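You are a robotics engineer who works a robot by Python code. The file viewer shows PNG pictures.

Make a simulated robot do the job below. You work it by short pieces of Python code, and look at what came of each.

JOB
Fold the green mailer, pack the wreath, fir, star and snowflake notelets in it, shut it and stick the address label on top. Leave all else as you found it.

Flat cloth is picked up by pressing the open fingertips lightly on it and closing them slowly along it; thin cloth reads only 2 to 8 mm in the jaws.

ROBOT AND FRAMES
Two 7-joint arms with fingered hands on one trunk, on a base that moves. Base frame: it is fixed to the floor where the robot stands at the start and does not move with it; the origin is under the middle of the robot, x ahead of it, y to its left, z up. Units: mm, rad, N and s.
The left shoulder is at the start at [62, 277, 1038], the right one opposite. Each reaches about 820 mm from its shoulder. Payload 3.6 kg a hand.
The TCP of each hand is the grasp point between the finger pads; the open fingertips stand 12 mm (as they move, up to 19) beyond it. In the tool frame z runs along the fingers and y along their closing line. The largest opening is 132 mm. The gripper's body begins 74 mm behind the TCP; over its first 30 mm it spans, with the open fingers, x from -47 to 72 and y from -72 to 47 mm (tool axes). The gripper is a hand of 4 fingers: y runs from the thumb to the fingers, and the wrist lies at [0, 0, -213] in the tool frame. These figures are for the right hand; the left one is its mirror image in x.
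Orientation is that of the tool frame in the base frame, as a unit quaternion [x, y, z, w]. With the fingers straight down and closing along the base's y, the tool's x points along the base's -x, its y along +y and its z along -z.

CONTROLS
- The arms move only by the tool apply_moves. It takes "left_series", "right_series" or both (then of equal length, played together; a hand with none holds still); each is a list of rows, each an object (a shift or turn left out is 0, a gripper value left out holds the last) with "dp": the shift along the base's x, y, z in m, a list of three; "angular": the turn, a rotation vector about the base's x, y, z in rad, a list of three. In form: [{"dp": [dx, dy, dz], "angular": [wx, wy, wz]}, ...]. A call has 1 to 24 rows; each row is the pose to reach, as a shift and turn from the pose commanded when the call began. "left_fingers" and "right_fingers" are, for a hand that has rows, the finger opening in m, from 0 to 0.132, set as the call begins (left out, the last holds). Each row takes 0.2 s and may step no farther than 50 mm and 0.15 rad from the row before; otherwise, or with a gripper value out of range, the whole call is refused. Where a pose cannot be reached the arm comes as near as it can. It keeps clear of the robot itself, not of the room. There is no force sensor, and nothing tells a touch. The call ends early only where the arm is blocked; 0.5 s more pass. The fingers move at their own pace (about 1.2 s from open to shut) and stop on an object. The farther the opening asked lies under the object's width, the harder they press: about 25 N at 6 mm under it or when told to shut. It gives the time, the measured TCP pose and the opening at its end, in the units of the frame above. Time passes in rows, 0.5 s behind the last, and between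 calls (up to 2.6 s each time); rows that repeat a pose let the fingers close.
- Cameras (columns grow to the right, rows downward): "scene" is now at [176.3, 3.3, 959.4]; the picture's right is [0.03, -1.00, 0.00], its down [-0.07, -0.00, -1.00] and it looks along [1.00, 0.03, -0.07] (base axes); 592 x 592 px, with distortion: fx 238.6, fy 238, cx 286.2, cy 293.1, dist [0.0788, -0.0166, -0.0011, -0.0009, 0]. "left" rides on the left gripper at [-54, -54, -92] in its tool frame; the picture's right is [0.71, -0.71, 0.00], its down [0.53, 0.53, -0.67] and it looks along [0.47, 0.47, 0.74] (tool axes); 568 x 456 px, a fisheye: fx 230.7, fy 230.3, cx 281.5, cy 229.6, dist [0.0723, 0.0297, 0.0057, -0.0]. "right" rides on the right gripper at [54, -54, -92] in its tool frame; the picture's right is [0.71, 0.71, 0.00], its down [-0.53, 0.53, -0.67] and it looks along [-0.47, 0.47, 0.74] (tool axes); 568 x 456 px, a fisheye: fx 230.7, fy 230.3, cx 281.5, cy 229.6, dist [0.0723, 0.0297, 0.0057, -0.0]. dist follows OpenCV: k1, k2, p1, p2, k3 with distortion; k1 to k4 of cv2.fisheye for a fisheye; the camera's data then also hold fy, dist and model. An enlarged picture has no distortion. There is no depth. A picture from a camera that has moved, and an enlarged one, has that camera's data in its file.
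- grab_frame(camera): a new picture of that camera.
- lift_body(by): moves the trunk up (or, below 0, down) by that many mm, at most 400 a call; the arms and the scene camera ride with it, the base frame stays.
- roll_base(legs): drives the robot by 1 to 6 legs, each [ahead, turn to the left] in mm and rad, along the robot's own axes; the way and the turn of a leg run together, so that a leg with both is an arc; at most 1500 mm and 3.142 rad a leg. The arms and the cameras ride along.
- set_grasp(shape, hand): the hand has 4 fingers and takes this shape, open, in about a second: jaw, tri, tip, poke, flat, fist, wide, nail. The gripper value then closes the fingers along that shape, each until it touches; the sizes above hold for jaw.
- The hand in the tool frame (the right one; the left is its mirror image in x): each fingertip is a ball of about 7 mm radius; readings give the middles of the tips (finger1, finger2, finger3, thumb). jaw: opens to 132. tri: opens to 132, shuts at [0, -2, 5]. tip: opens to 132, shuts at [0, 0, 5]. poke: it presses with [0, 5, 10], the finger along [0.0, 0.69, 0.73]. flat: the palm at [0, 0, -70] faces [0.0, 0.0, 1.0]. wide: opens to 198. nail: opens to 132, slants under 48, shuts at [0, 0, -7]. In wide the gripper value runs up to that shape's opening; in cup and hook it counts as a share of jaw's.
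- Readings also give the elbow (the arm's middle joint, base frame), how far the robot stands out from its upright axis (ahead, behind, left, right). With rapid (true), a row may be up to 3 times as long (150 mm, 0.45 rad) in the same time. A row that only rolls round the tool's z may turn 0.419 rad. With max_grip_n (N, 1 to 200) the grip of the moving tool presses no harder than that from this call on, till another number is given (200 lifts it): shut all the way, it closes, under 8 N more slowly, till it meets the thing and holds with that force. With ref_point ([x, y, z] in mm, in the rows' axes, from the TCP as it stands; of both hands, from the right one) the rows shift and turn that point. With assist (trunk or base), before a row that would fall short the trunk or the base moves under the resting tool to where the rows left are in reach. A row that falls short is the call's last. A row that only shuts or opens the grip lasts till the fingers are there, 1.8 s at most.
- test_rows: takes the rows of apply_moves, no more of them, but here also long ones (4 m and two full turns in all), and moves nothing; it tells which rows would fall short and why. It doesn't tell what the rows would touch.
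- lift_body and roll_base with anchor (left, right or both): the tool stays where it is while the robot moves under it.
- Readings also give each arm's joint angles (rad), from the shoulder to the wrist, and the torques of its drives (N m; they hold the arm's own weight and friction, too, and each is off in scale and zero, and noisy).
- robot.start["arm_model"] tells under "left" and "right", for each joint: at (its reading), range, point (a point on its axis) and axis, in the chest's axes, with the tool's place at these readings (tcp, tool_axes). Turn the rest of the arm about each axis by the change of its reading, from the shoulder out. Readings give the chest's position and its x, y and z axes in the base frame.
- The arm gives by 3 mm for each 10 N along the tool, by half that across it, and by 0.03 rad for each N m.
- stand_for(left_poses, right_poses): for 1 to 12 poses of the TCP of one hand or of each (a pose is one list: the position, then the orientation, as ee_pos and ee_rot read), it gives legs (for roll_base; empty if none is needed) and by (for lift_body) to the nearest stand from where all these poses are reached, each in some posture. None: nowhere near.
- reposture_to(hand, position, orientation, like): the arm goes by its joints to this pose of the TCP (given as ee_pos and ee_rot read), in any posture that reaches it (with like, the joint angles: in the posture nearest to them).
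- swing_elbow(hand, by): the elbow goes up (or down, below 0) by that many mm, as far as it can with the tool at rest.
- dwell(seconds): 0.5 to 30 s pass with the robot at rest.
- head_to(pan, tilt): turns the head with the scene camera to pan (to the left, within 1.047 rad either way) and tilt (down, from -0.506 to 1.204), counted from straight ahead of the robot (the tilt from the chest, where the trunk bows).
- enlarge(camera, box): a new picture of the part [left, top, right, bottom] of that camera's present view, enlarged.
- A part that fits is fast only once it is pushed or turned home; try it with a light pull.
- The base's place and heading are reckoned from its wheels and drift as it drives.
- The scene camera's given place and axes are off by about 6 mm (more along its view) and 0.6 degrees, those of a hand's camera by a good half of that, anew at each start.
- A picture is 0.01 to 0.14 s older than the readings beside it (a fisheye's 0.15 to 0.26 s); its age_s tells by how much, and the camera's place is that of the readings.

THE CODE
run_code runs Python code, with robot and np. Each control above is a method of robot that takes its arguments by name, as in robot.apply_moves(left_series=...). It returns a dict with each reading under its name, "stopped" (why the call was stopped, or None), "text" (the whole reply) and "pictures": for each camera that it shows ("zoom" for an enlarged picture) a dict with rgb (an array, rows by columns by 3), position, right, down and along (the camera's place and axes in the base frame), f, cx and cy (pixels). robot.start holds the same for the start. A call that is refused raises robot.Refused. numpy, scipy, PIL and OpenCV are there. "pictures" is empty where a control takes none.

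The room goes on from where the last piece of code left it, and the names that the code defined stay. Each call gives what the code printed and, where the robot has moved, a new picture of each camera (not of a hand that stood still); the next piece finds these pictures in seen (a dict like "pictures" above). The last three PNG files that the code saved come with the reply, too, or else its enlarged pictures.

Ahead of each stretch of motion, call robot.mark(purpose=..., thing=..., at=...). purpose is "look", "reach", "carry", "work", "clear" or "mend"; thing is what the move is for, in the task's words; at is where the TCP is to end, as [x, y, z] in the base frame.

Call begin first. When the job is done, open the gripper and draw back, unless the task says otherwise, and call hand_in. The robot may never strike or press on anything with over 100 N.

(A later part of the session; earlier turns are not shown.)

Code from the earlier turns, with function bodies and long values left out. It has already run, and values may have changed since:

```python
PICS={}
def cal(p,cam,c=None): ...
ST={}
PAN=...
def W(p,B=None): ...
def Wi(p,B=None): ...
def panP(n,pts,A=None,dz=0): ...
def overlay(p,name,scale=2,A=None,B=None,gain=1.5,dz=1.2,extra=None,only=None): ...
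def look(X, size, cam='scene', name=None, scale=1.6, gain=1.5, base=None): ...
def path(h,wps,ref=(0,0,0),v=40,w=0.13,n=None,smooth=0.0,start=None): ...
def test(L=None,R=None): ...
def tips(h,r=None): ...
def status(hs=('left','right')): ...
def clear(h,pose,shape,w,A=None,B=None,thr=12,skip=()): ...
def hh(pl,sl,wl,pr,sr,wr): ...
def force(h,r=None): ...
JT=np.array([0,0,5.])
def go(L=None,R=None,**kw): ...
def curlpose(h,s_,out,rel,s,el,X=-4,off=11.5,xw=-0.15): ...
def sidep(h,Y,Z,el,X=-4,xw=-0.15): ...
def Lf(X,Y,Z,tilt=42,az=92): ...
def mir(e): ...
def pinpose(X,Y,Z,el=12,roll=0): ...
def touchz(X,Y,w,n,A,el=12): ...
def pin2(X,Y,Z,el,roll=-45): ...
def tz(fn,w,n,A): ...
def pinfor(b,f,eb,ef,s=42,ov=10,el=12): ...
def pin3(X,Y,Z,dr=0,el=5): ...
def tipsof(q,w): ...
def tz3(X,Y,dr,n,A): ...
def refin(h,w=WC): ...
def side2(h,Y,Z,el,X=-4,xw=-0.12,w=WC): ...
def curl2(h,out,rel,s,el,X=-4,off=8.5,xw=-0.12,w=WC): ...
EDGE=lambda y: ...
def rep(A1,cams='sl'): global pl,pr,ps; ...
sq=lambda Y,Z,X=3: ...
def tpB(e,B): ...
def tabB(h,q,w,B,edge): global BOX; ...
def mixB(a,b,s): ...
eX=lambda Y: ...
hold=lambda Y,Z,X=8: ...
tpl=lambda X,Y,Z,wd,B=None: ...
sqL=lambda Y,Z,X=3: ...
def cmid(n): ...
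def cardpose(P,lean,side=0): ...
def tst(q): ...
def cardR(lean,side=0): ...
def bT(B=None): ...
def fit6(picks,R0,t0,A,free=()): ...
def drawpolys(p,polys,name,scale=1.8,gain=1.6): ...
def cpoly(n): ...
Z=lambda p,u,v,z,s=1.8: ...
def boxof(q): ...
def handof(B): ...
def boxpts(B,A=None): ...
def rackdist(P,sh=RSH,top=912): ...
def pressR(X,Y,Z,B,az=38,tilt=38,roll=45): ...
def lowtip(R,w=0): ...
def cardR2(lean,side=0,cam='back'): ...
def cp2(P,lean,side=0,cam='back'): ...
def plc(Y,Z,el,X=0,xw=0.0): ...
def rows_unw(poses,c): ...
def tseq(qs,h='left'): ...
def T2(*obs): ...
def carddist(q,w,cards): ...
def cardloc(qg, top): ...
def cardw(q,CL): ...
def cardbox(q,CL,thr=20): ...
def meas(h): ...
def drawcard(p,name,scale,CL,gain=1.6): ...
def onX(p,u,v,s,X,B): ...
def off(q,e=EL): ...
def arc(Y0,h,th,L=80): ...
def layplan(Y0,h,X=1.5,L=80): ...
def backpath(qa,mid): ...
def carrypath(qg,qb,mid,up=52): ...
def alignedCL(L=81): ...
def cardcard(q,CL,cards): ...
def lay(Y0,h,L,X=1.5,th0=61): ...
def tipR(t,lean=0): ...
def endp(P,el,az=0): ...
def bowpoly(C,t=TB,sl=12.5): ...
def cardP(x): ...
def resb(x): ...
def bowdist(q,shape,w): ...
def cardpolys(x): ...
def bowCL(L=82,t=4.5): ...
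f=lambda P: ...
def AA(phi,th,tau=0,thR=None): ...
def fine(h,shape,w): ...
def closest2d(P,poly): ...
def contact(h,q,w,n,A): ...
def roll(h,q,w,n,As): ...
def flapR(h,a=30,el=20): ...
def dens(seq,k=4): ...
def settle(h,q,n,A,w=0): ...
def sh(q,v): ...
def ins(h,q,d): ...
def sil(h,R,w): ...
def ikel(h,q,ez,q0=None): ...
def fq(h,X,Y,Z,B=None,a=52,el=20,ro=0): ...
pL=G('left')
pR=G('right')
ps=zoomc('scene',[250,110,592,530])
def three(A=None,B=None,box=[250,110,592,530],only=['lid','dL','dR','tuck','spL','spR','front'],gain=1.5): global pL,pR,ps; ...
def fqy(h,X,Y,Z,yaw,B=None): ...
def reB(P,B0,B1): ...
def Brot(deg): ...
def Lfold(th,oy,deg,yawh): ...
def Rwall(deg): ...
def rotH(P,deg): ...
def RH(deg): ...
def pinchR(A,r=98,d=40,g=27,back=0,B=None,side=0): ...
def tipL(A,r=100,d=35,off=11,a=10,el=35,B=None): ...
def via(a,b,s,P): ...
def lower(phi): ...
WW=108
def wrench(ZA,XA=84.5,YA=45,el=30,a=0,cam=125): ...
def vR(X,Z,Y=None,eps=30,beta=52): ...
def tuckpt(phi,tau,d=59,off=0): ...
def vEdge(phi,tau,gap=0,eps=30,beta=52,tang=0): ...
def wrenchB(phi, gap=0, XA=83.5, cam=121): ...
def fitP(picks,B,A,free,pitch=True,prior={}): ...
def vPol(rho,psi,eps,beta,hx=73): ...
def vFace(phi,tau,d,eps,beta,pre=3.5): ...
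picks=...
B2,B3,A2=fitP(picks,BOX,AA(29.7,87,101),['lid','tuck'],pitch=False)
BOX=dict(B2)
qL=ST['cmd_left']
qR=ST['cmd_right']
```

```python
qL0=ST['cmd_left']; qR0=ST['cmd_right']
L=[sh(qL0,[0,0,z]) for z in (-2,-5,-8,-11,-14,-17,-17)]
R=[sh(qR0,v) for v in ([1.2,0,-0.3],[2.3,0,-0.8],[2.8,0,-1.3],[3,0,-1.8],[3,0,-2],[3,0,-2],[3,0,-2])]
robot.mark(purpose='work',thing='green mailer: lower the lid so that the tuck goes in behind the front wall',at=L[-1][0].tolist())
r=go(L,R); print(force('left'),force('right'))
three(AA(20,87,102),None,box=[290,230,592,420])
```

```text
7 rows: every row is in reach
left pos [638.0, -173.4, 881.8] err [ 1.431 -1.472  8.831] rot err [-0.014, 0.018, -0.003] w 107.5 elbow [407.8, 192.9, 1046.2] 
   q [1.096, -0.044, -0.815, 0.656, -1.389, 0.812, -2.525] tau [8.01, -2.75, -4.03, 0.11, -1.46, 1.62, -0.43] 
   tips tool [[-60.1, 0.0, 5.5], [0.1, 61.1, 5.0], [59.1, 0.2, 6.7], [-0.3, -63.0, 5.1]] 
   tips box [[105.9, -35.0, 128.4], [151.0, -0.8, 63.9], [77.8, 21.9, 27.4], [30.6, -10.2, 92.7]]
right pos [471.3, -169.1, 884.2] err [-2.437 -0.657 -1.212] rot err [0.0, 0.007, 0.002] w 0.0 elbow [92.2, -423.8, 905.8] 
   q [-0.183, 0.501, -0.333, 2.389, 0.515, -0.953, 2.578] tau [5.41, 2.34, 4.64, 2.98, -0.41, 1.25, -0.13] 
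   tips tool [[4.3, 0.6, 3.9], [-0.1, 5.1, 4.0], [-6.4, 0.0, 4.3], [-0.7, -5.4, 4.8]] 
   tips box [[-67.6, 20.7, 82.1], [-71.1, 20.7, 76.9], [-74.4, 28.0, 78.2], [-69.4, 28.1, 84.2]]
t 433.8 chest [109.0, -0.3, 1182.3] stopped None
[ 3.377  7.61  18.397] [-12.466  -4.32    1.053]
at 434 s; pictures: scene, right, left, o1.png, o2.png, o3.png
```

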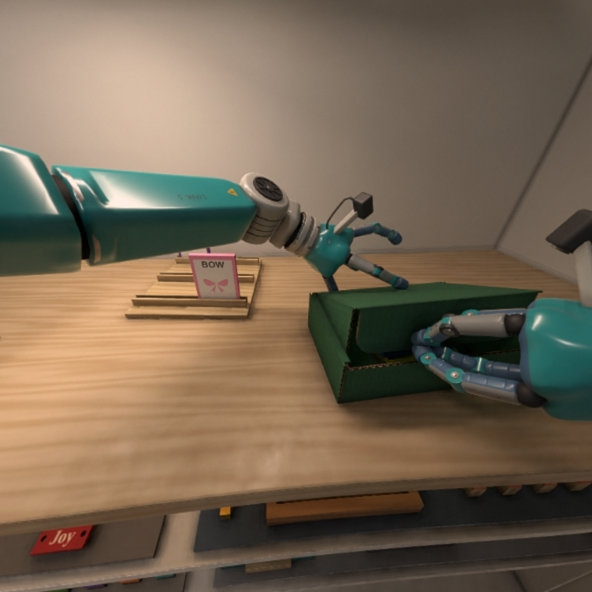

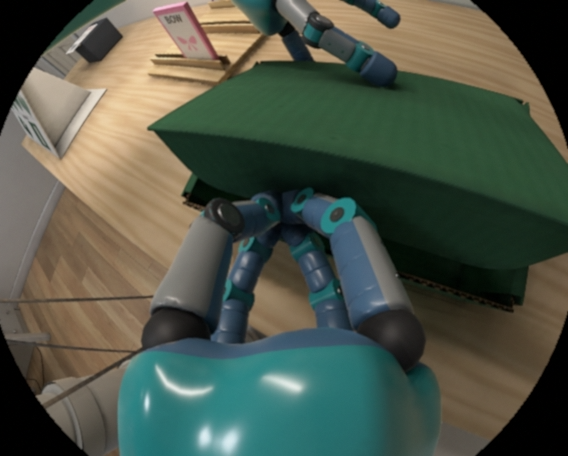

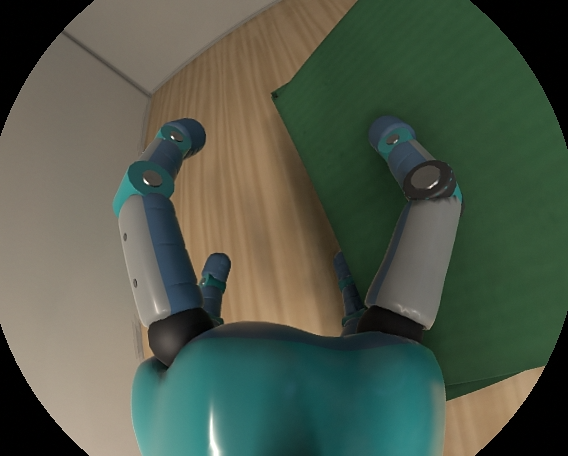

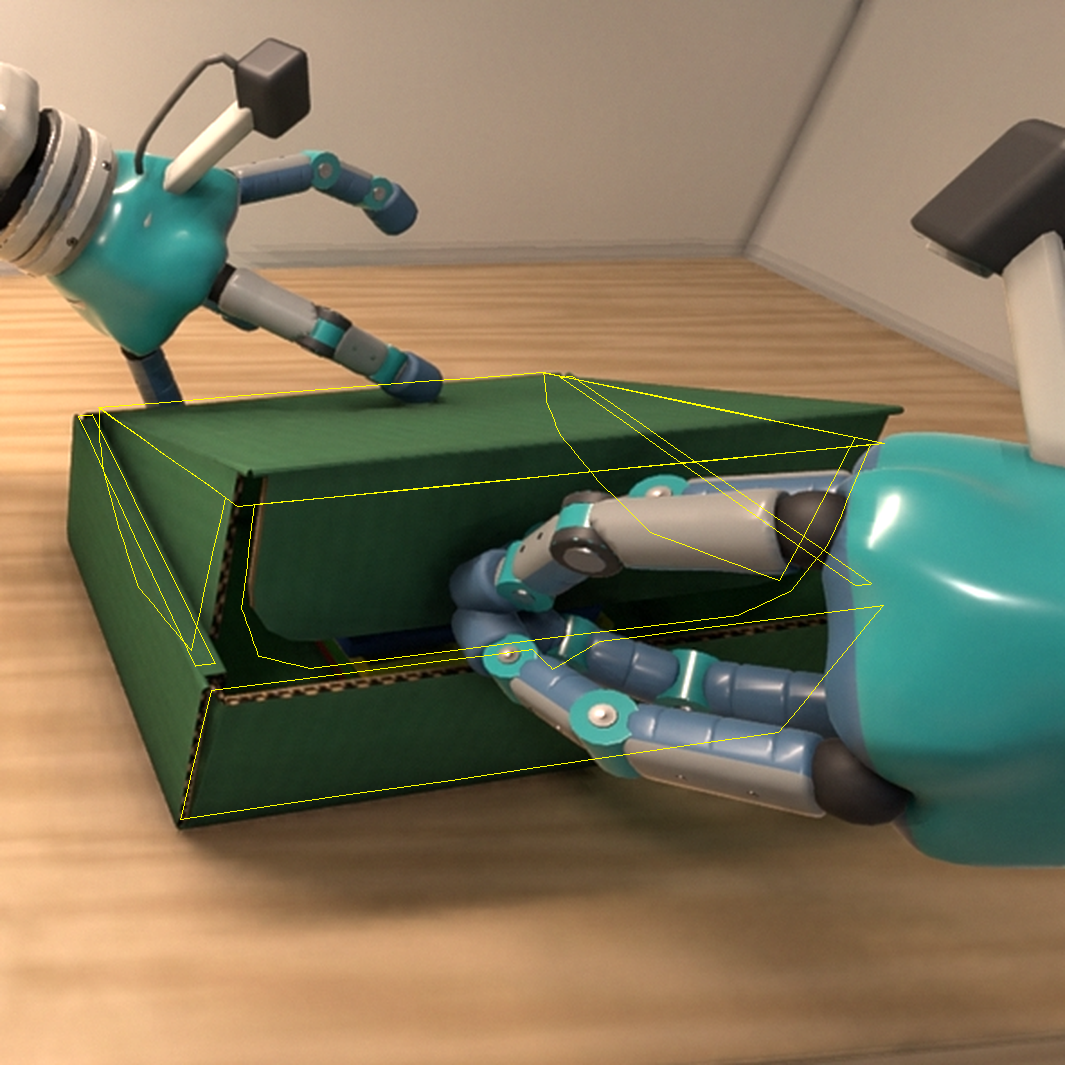

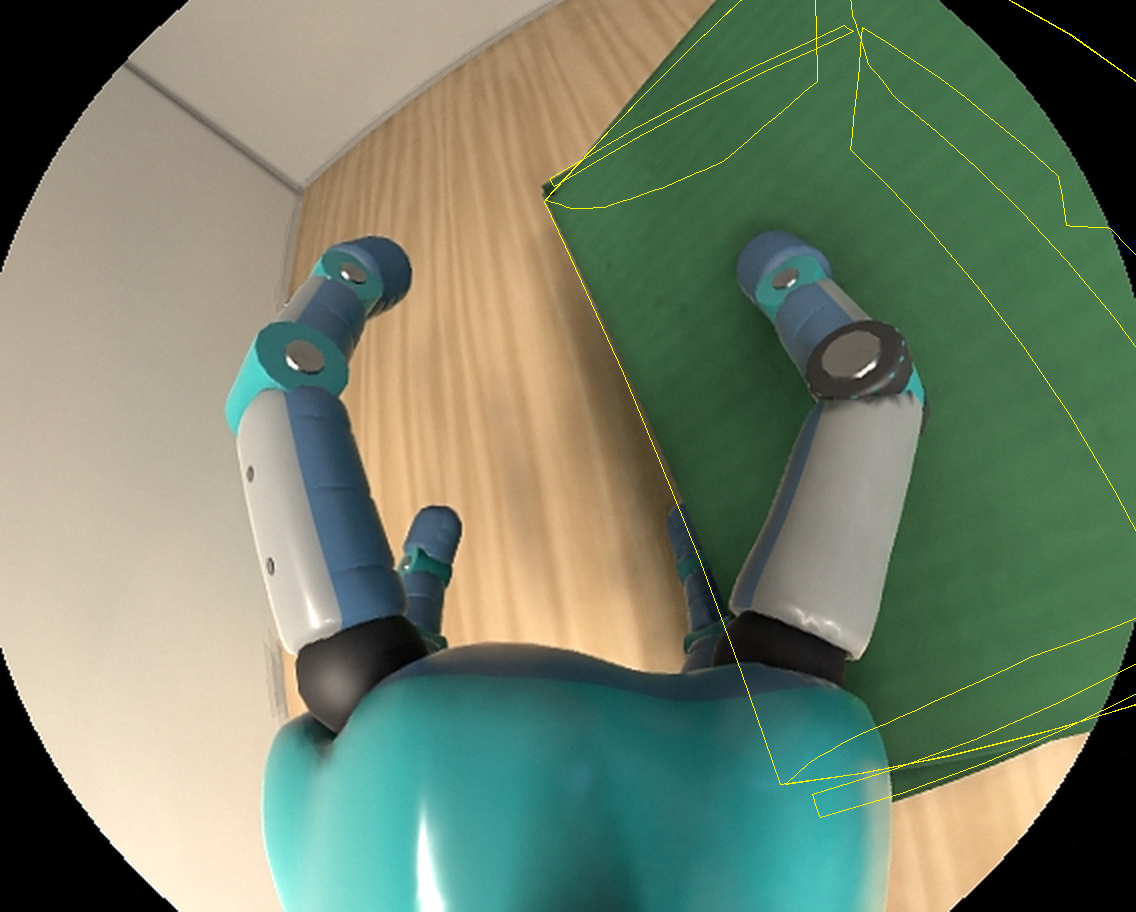

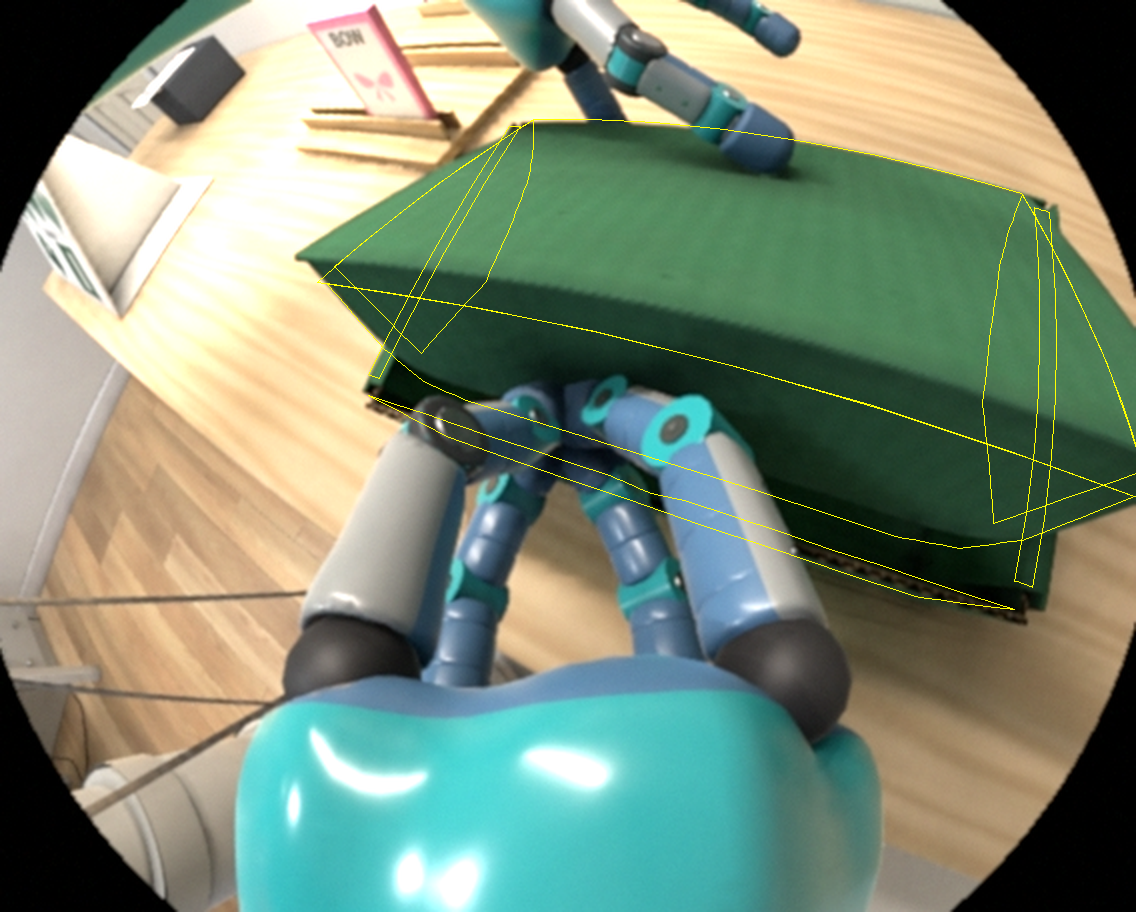

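```python
picks=[(ps,181,826,1.8,'front',[-72,110.5],-1.2),(ps,211,690,1.8,'front',[-135.7,110.5],0),(ps,902,409,1.8,'lid',[276,-102.8],0),(ps,250,472,1.8,'lid',[276,102.8],0),
(pL,546,198,2,'lid',[137.4,-102.8],0),(pR,297,258,2,'lid',[276,102.8],0),(pR,1025,622,2,'front',[-135.7,-110.5],0),(pR,368,403,2,'front',[-135.7,110.5],0),(ps,312,640,1.8,'tuck',[335,74],-1.2),(ps,252,606,1.8,'tuck',[310,98],0)]
B2,B3,A2=fitP(picks,BOX,AA(24,87,103),['lid','tuck'],pitch=False)
phi=180-A2['back']-A2['lid']; print(tuckpt(phi,A2['tuck']))
p=look(W([-70,70,65]),80,'scene','z1',1.6,2.4)
p=look(W([-70,-70,65]),160,'right','z2',1.6,2.4)
overlay(dict(ps,rgb=ps['rgb'].astype(float)),'o1',1.8,A=A2,B=B2,only=['lid','tuck','front','dL'],dz=0)
```

```text
{'x': 544.643, 'y': -183.758, 'z': 801.3, 'yaw': 0.114} pitch -0.0 {'lid': np.float64(68.1), 'tuck': np.float64(104.6)} phi 24.0 [1.8 2.2 2.1 1.9 0.7 1.4 2.7 0.8 3.1 6.5]
(np.float64(-61.89871447985145), np.float64(63.52802981346804))
at 434 s; pictures: z1.png, z2.png, o1.png
```

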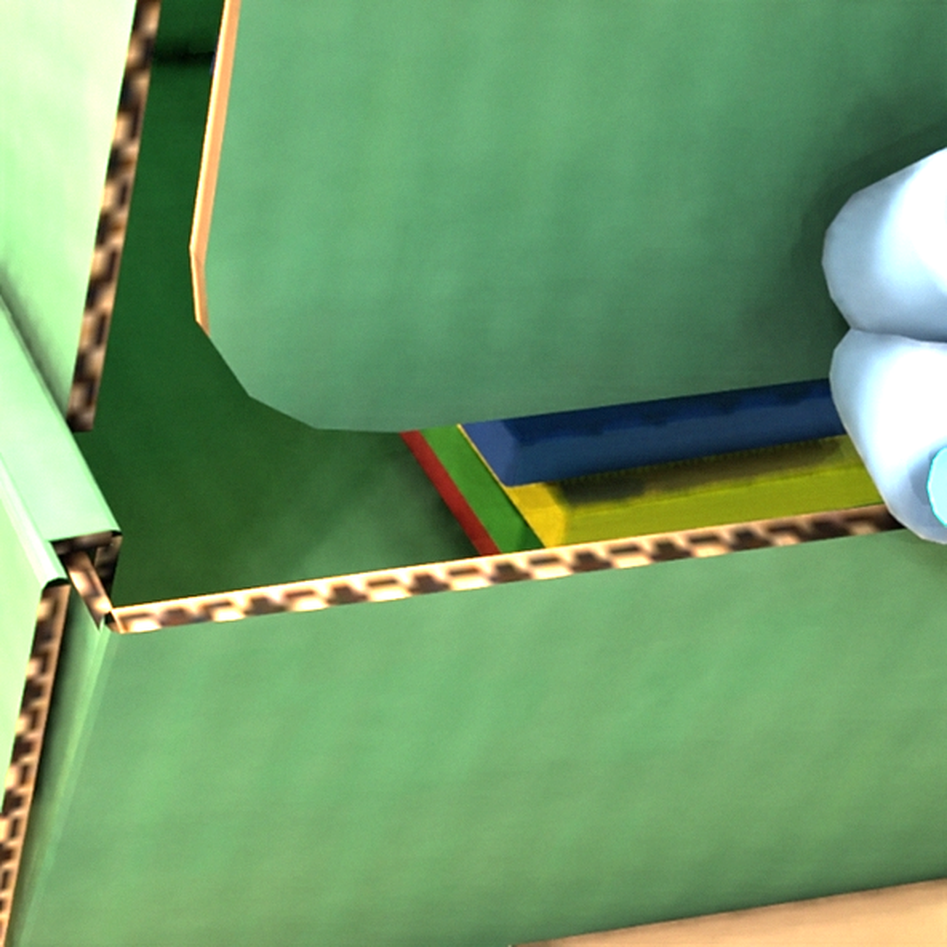

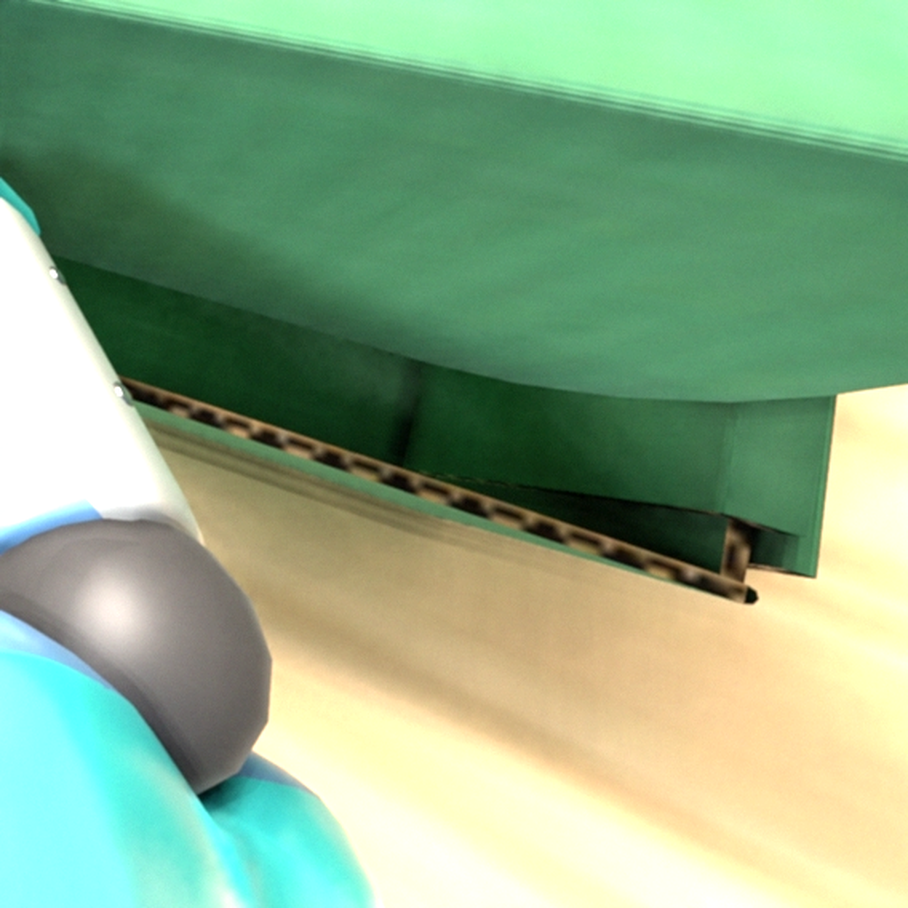

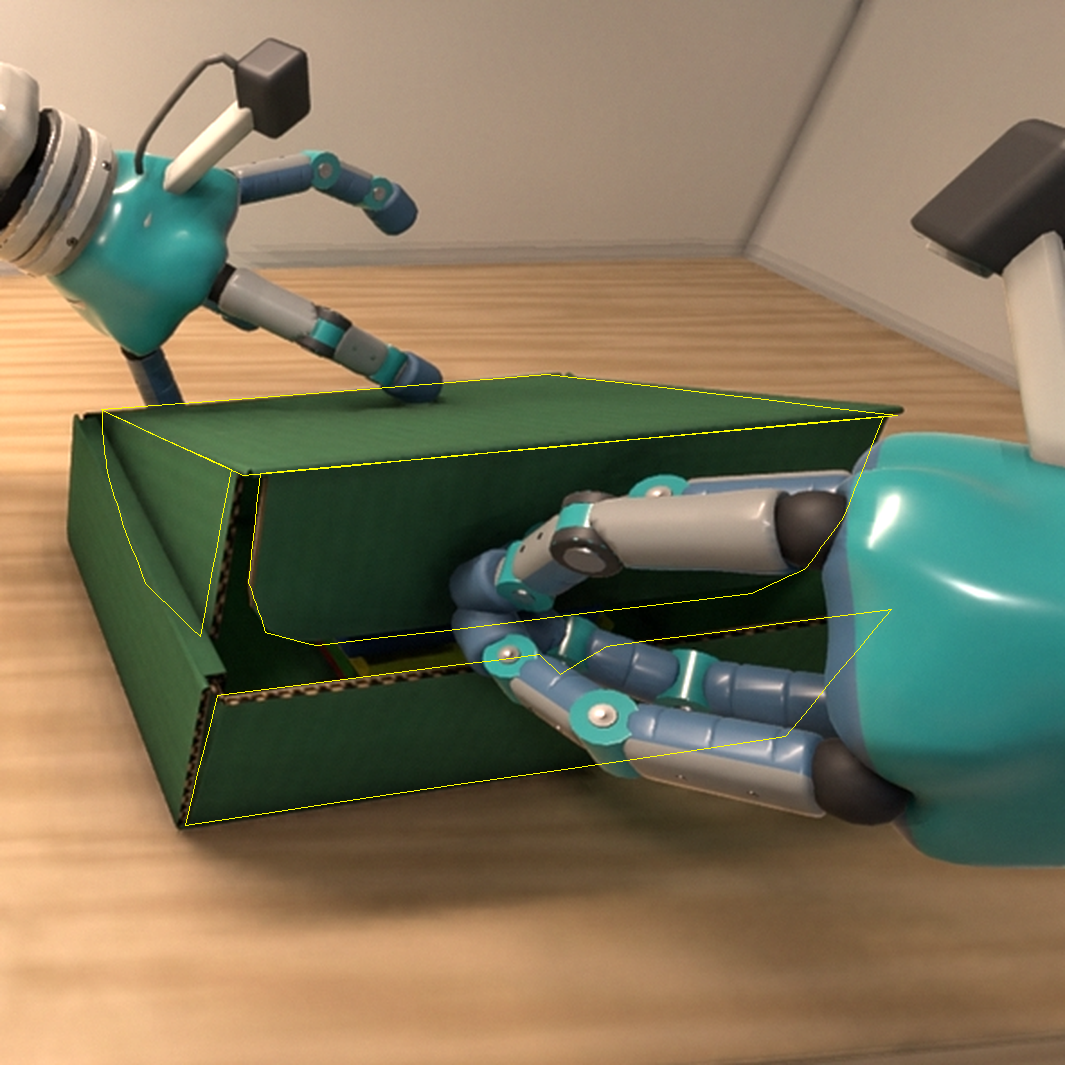

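```python
BOX=dict(B2)
qL0=ST['cmd_left']; qR0=ST['cmd_right']
L=[sh(qL0,[0,0,z]) for z in (-1.5,-3,-4.5,-6,-6.5,-6.5)]
R=[sh(qR0,v) for v in ([-0.5,-2.5,0],[-1.2,-5,0],[-2,-7.5,0],[-2.6,-10,0],[-3,-12,0],[-3,-12,0])]
robot.mark(purpose='work',thing='green mailer: lower the lid so that the tuck goes in behind the front wall',at=L[-1][0].tolist())
r=go(L,R); print(force('left'),force('right'))
three(AA(19,87,102),None,box=[290,230,592,420])
```

```text
6 rows: every row is in reach
left pos [638.1, -171.7, 878.6] err [ 1.531  0.228 12.131] rot err [-0.016, 0.019, -0.004] w 106.8 elbow [404.8, 189.8, 1043.5] 
   q [1.101, -0.065, -0.801, 0.607, -1.372, 0.819, -2.573] tau [6.06, -1.51, -4.64, -1.46, -2.05, 1.36, -0.47] 
   tips tool [[-60.1, 0.0, 5.5], [0.1, 61.1, 5.0], [61.6, 0.1, 5.1], [0.1, -61.2, 5.4]] 
   tips box [[108.1, -32.5, 125.3], [153.2, 1.4, 60.7], [79.5, 26.8, 22.9], [34.5, -7.6, 88.7]]
right pos [468.2, -179.7, 884.5] err [-3.919  1.006 -0.912] rot err [0.002, 0.007, 0.003] w 0.0 elbow [90.4, -435.4, 912.8] 
   q [-0.197, 0.541, -0.314, 2.389, 0.552, -0.925, 2.578] tau [5.66, 3.88, 5.7, 2.25, -0.93, 1.27, -0.06] 
   tips tool [[4.3, 0.6, 3.9], [-0.1, 5.1, 4.0], [-6.4, 0.0, 4.3], [-0.7, -5.4, 4.8]] 
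   tips box [[-69.9, 11.4, 82.4], [-73.4, 11.4, 77.2], [-76.6, 18.7, 78.5], [-71.6, 18.7, 84.6]]
t 435.5 chest [108.1, 0.3, 1183.3] stopped None
[ 1.673  7.172 21.938] [-14.559  -2.147   1.518]
at 435 s; pictures: scene, right, left, o1.png, o2.png, o3.png
```

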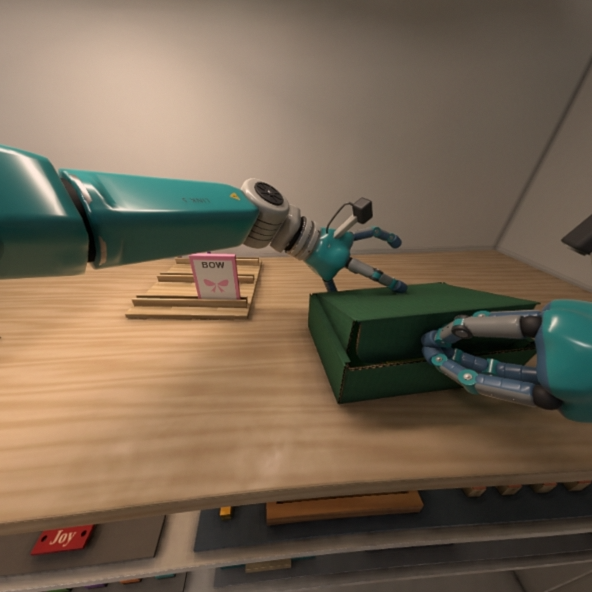

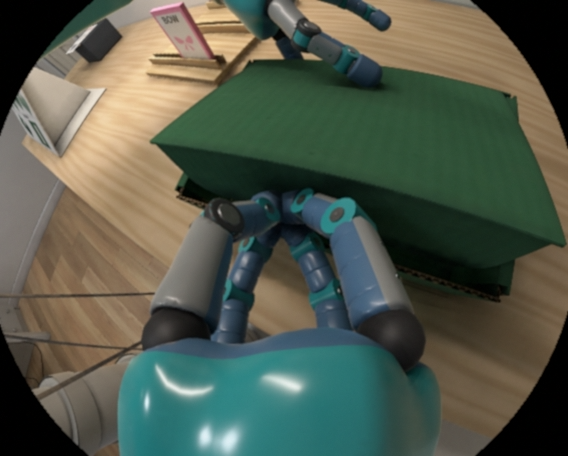

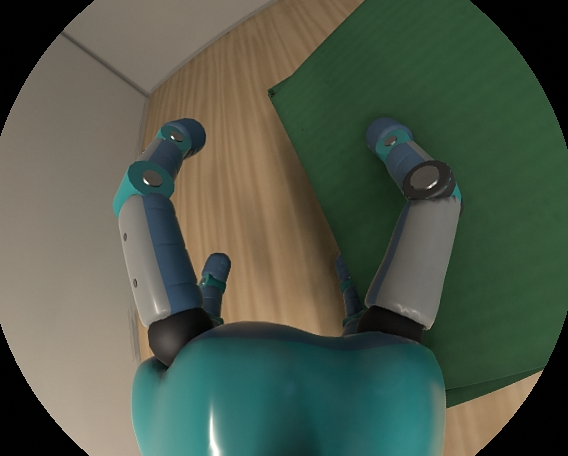

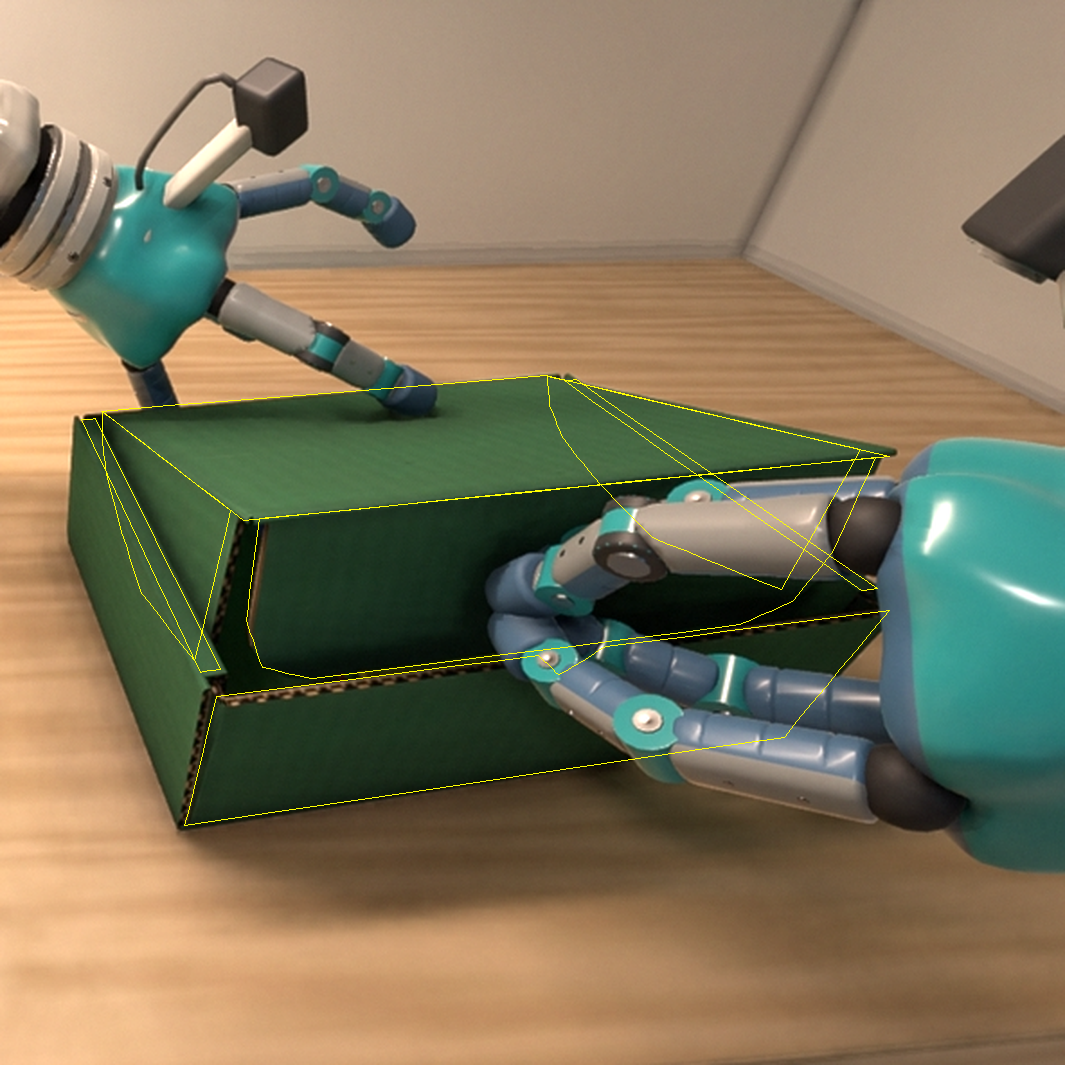

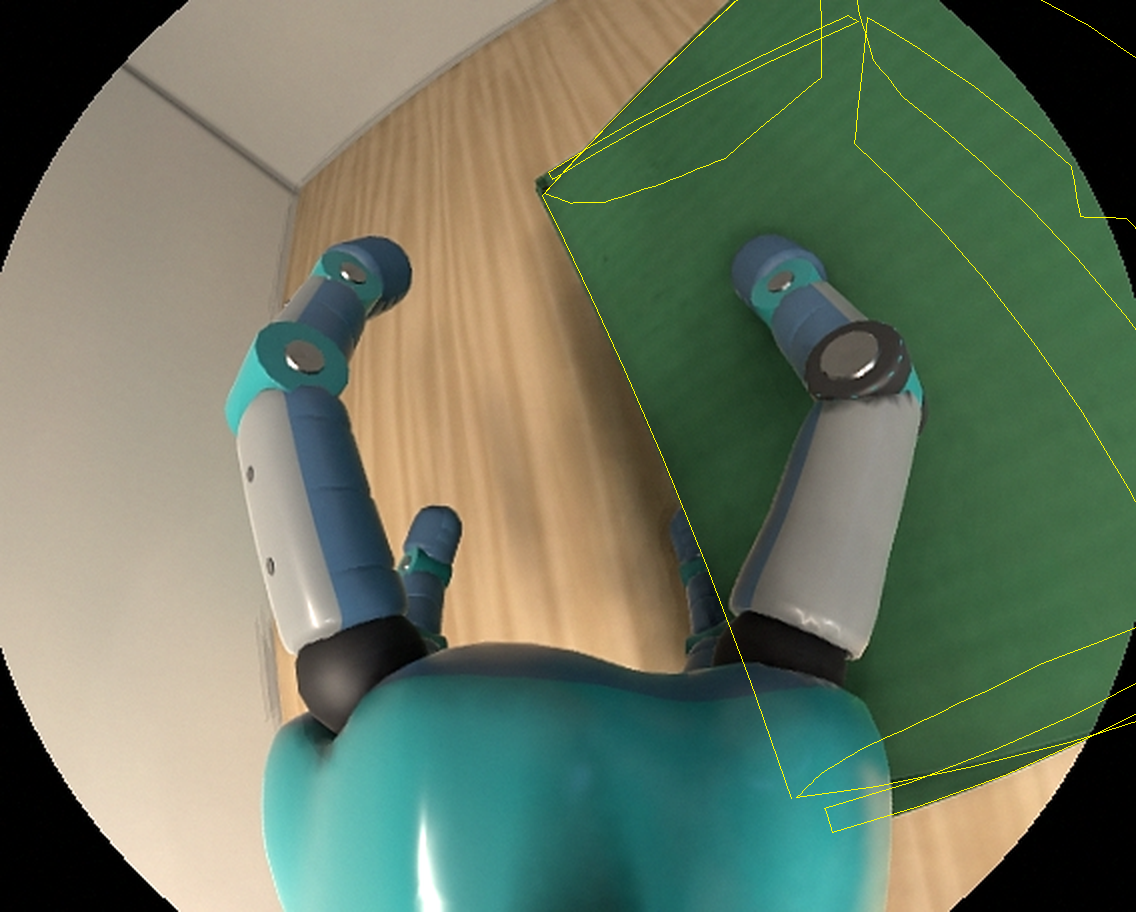

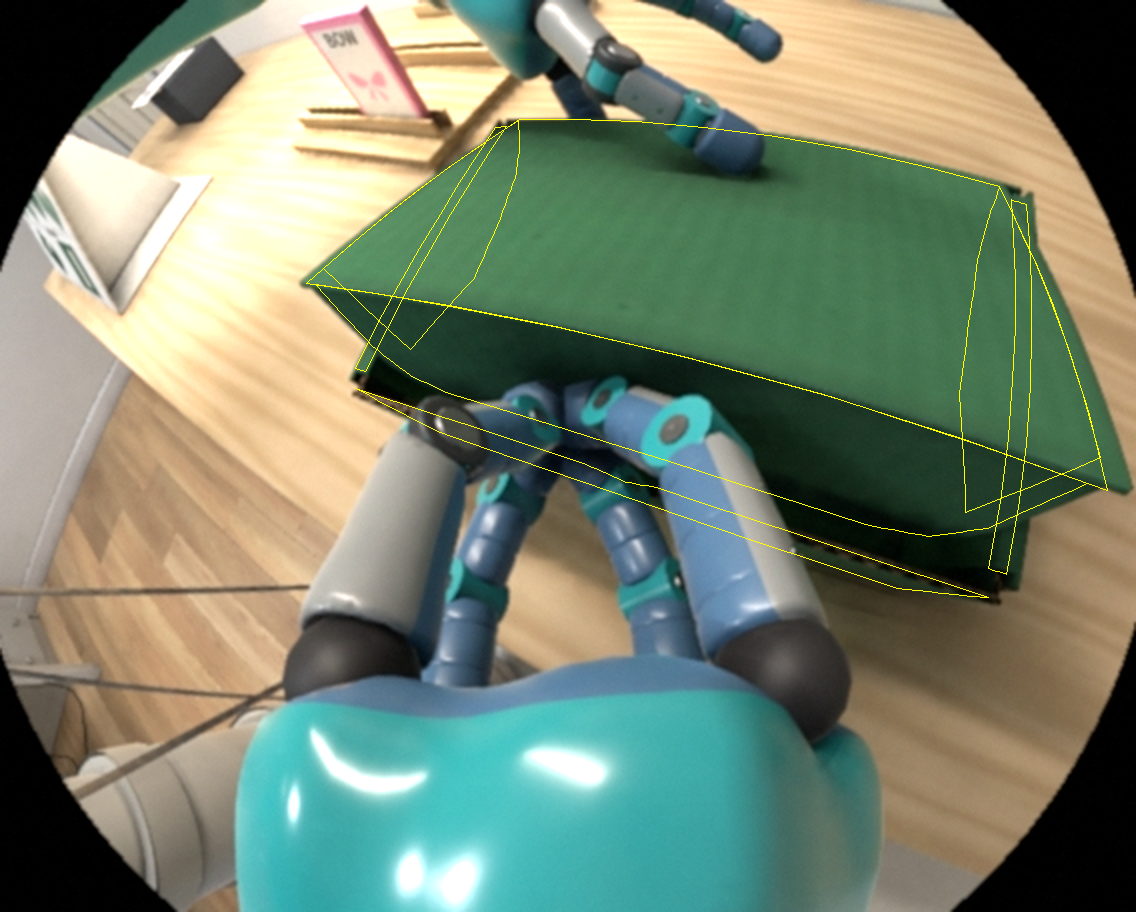

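```python
q0=ST['cmd_right']; print(Wi(q0[0]+q0[1]@JT))
wps=[(sh(q0,[-13,0,1])[0],q0[1],3.5), vR(-90,103,14,40,26.5)+(14,), vR(-76,126,10,50,26.5)+(16,), vR(-44,120,6,58,26.5)+(16,)]
wps=[((w[0]+w[1]@JT),w[1],w[2]) for w in wps]
```

```text
[-68.043  13.501  81.546]
at 435 s; pictures: none, as the robot has not moved
```

```python
def vR2(X,Z,Y,eps,beta=26.5): return vR(X,Z,Y+4,eps,beta)
wps=[sh(q0,[-14,0,1])+(3.5,), vR2(-88,101,13,40)+(14,), vR2(-78,124,9,50)+(16,), vR2(-46,121,5,58)+(16,)]
R=path('right',wps,ref=JT,smooth=0.5)
A_=AA(19,87,95)
for q in R: print(Wi(q[0]+q[1]@JT).round(1),clear('right',q,'jaw',0,A_,thr=6),hh(meas('left'),'jaw',WW,q,'jaw',0))
test(None,R); print(ikel('right',R[-1],950))
qf=vR2(-46,72,5,58); print(clear('right',qf,'jaw',0,AA(0,87,85),thr=25), hh(meas('left'),'jaw',WW,qf,'jaw',0))
```

```text
[-71.2  13.5  81.8] {'front:f2': 4.8, 'tuck:f1': -5.2, 'tuck:f2': -1.6, 'tuck:f3': 2.5, 'tuck:th': -1.0} (86.7, 'th', 'f1')
[-74.3  13.5  82. ] {'front:f2': 4.7, 'tuck:f1': -2.1, 'tuck:f2': 1.5, 'tuck:f3': 5.6, 'tuck:th': 2.1} (89.7, 'th', 'f1')
[-77.5  13.5  82.2] {'front:f2': 5.3, 'tuck:f1': 1.0, 'tuck:f2': 4.6, 'tuck:th': 5.2} (92.8, 'th', 'f1')
[-80.7  13.5  83. ] {'tuck:f1': 4.3} (95.9, 'th', 'f1')
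[-84.1  13.3  89.5] {} (98.7, 'th', 'f1')
[-86.1  12.6 101.3] {} (100.5, 'th', 'f1')
[-82.1  10.7 114. ] {} (97.5, 'th', 'f1')
[-73.6   8.6 122.2] {} (90.6, 'th', 'f1')
[-60.2   6.8 122.3] {'lid:f1': 4.5, 'lid:f2': 1.1, 'lid:f3': 5.5, 'tuck:f1': 4.5, 'tuck:f2': 1.1, 'tuck:f3': 5.5} (77.7, 'th', 'f1')
[-46.   5. 121.] {'lid:f2': -0.8, 'lid:f3': 2.5, 'tuck:f2': -0.8, 'tuck:f3': 2.6} (63.8, 'th', 'f1')
10 rows: every row is in reach
(array([ 0.232,  0.684, -0.287,  2.329,  0.896, -1.423,  2.964]), array([ 223.004, -468.662,  950.   ]), np.float64(3.979039320256561e-12))
{'front:f2': 2.5, 'front:f3': 10.0, 'lid:f1': -1.1, 'lid:f2': -6.4, 'lid:f3': -2.6, 'lid:th': 2.6, 'tuck:f1': 16.2, 'tuck:f2': -2.8, 'tuck:f3': 3.1, 'tuck:th': 15.5} (58.4, 'th', 'f1')
at 435 s; pictures: scene
```

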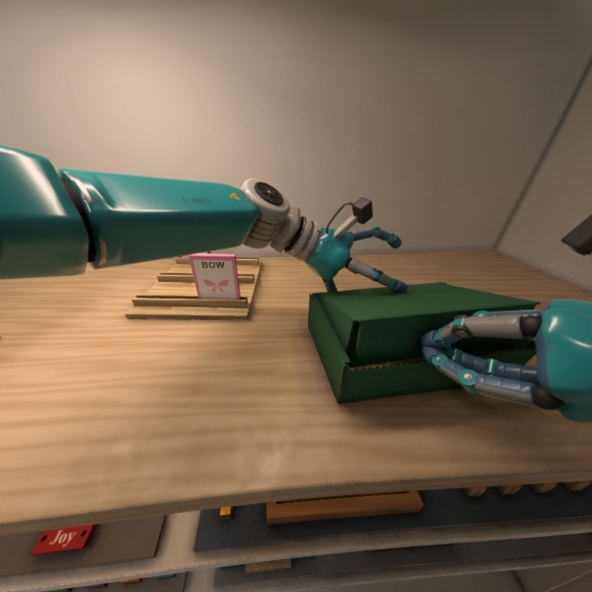

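```python
wps=[sh(q0,[-14,0,1])+(3.5,), vR2(-88,101,13,40)+(14,), vR2(-76,128,9,48)+(16,), vR2(-44,125,5,55)+(16,)]
R=path('right',wps,ref=JT,smooth=0.5)
for q in R[-4:]: print(Wi(q[0]+q[1]@JT).round(1),clear('right',q,'jaw',0,A_,thr=8))
robot.mark(purpose='reach',thing='green mailer: front edge of the lid, to press it shut',at=R[-1][0].tolist())
r=go(None,R); status(['left']); print(force('left'),force('right'))
three(AA(17,87,92),None,box=[290,230,592,420])
```

```text
[-80.8  10.6 116.8] {}
[-72.3   8.7 125.9] {}
[-58.7   6.8 126.4] {'lid:f2': 3.5, 'lid:f3': 7.8, 'tuck:f2': 3.5, 'tuck:f3': 7.8}
[-44.   5. 125.] {'lid:f2': 3.1, 'lid:f3': 6.6, 'tuck:f2': 3.1, 'tuck:f3': 6.9}
10 rows: every row is in reach
right pos [497.6, -187.4, 930.0] err [-0.464 -1.104  0.035] rot err [-0.004, -0.005, 0.002] w 0.0 elbow [205.0, -398.9, 901.1] 
   q [0.155, 0.4, -0.113, 2.358, 0.778, -1.621, 2.733] tau [7.96, 3.85, 3.75, 1.29, 0.24, 0.39, -0.03] 
   tips tool [[4.3, 0.5, 4.7], [-0.1, 5.1, 4.0], [-6.4, 0.0, 4.3], [-0.7, -5.4, 4.8]] 
   tips box [[-41.7, 0.8, 125.6], [-47.2, 0.3, 122.4], [-49.8, 7.7, 124.6], [-43.1, 7.7, 128.7]]
t 438.1 chest [109.8, -1.5, 1181.4] stopped None
left pos [637.9, -172.4, 872.5] err [ 1.331 -0.472  6.031] rot err [-0.011, 0.017, -0.0] w 107.5 elbow [405.3, 187.8, 1039.0] 
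   q [1.094, -0.063, -0.808, 0.614, -1.381, 0.808, -2.566] tau [10.06, -1.4, -2.24, 0.81, -0.99, 0.73, -0.34] 
   tips tool [[-60.1, 0.0, 5.5], [0.1, 61.1, 5.0], [61.6, 0.1, 5.1], [0.5, -58.8, 5.2]] 
   tips box [[107.8, -33.4, 119.0], [153.0, 1.0, 54.7], [79.3, 26.3, 16.9], [36.5, -8.1, 81.6]]
t 438.1 chest [109.8, -1.5, 1181.4] stopped None
[ 0.725  6.565 13.529] [-3.377 -2.478  1.845]
at 438 s; pictures: scene, right, left, o1.png, o2.png, o3.png
```

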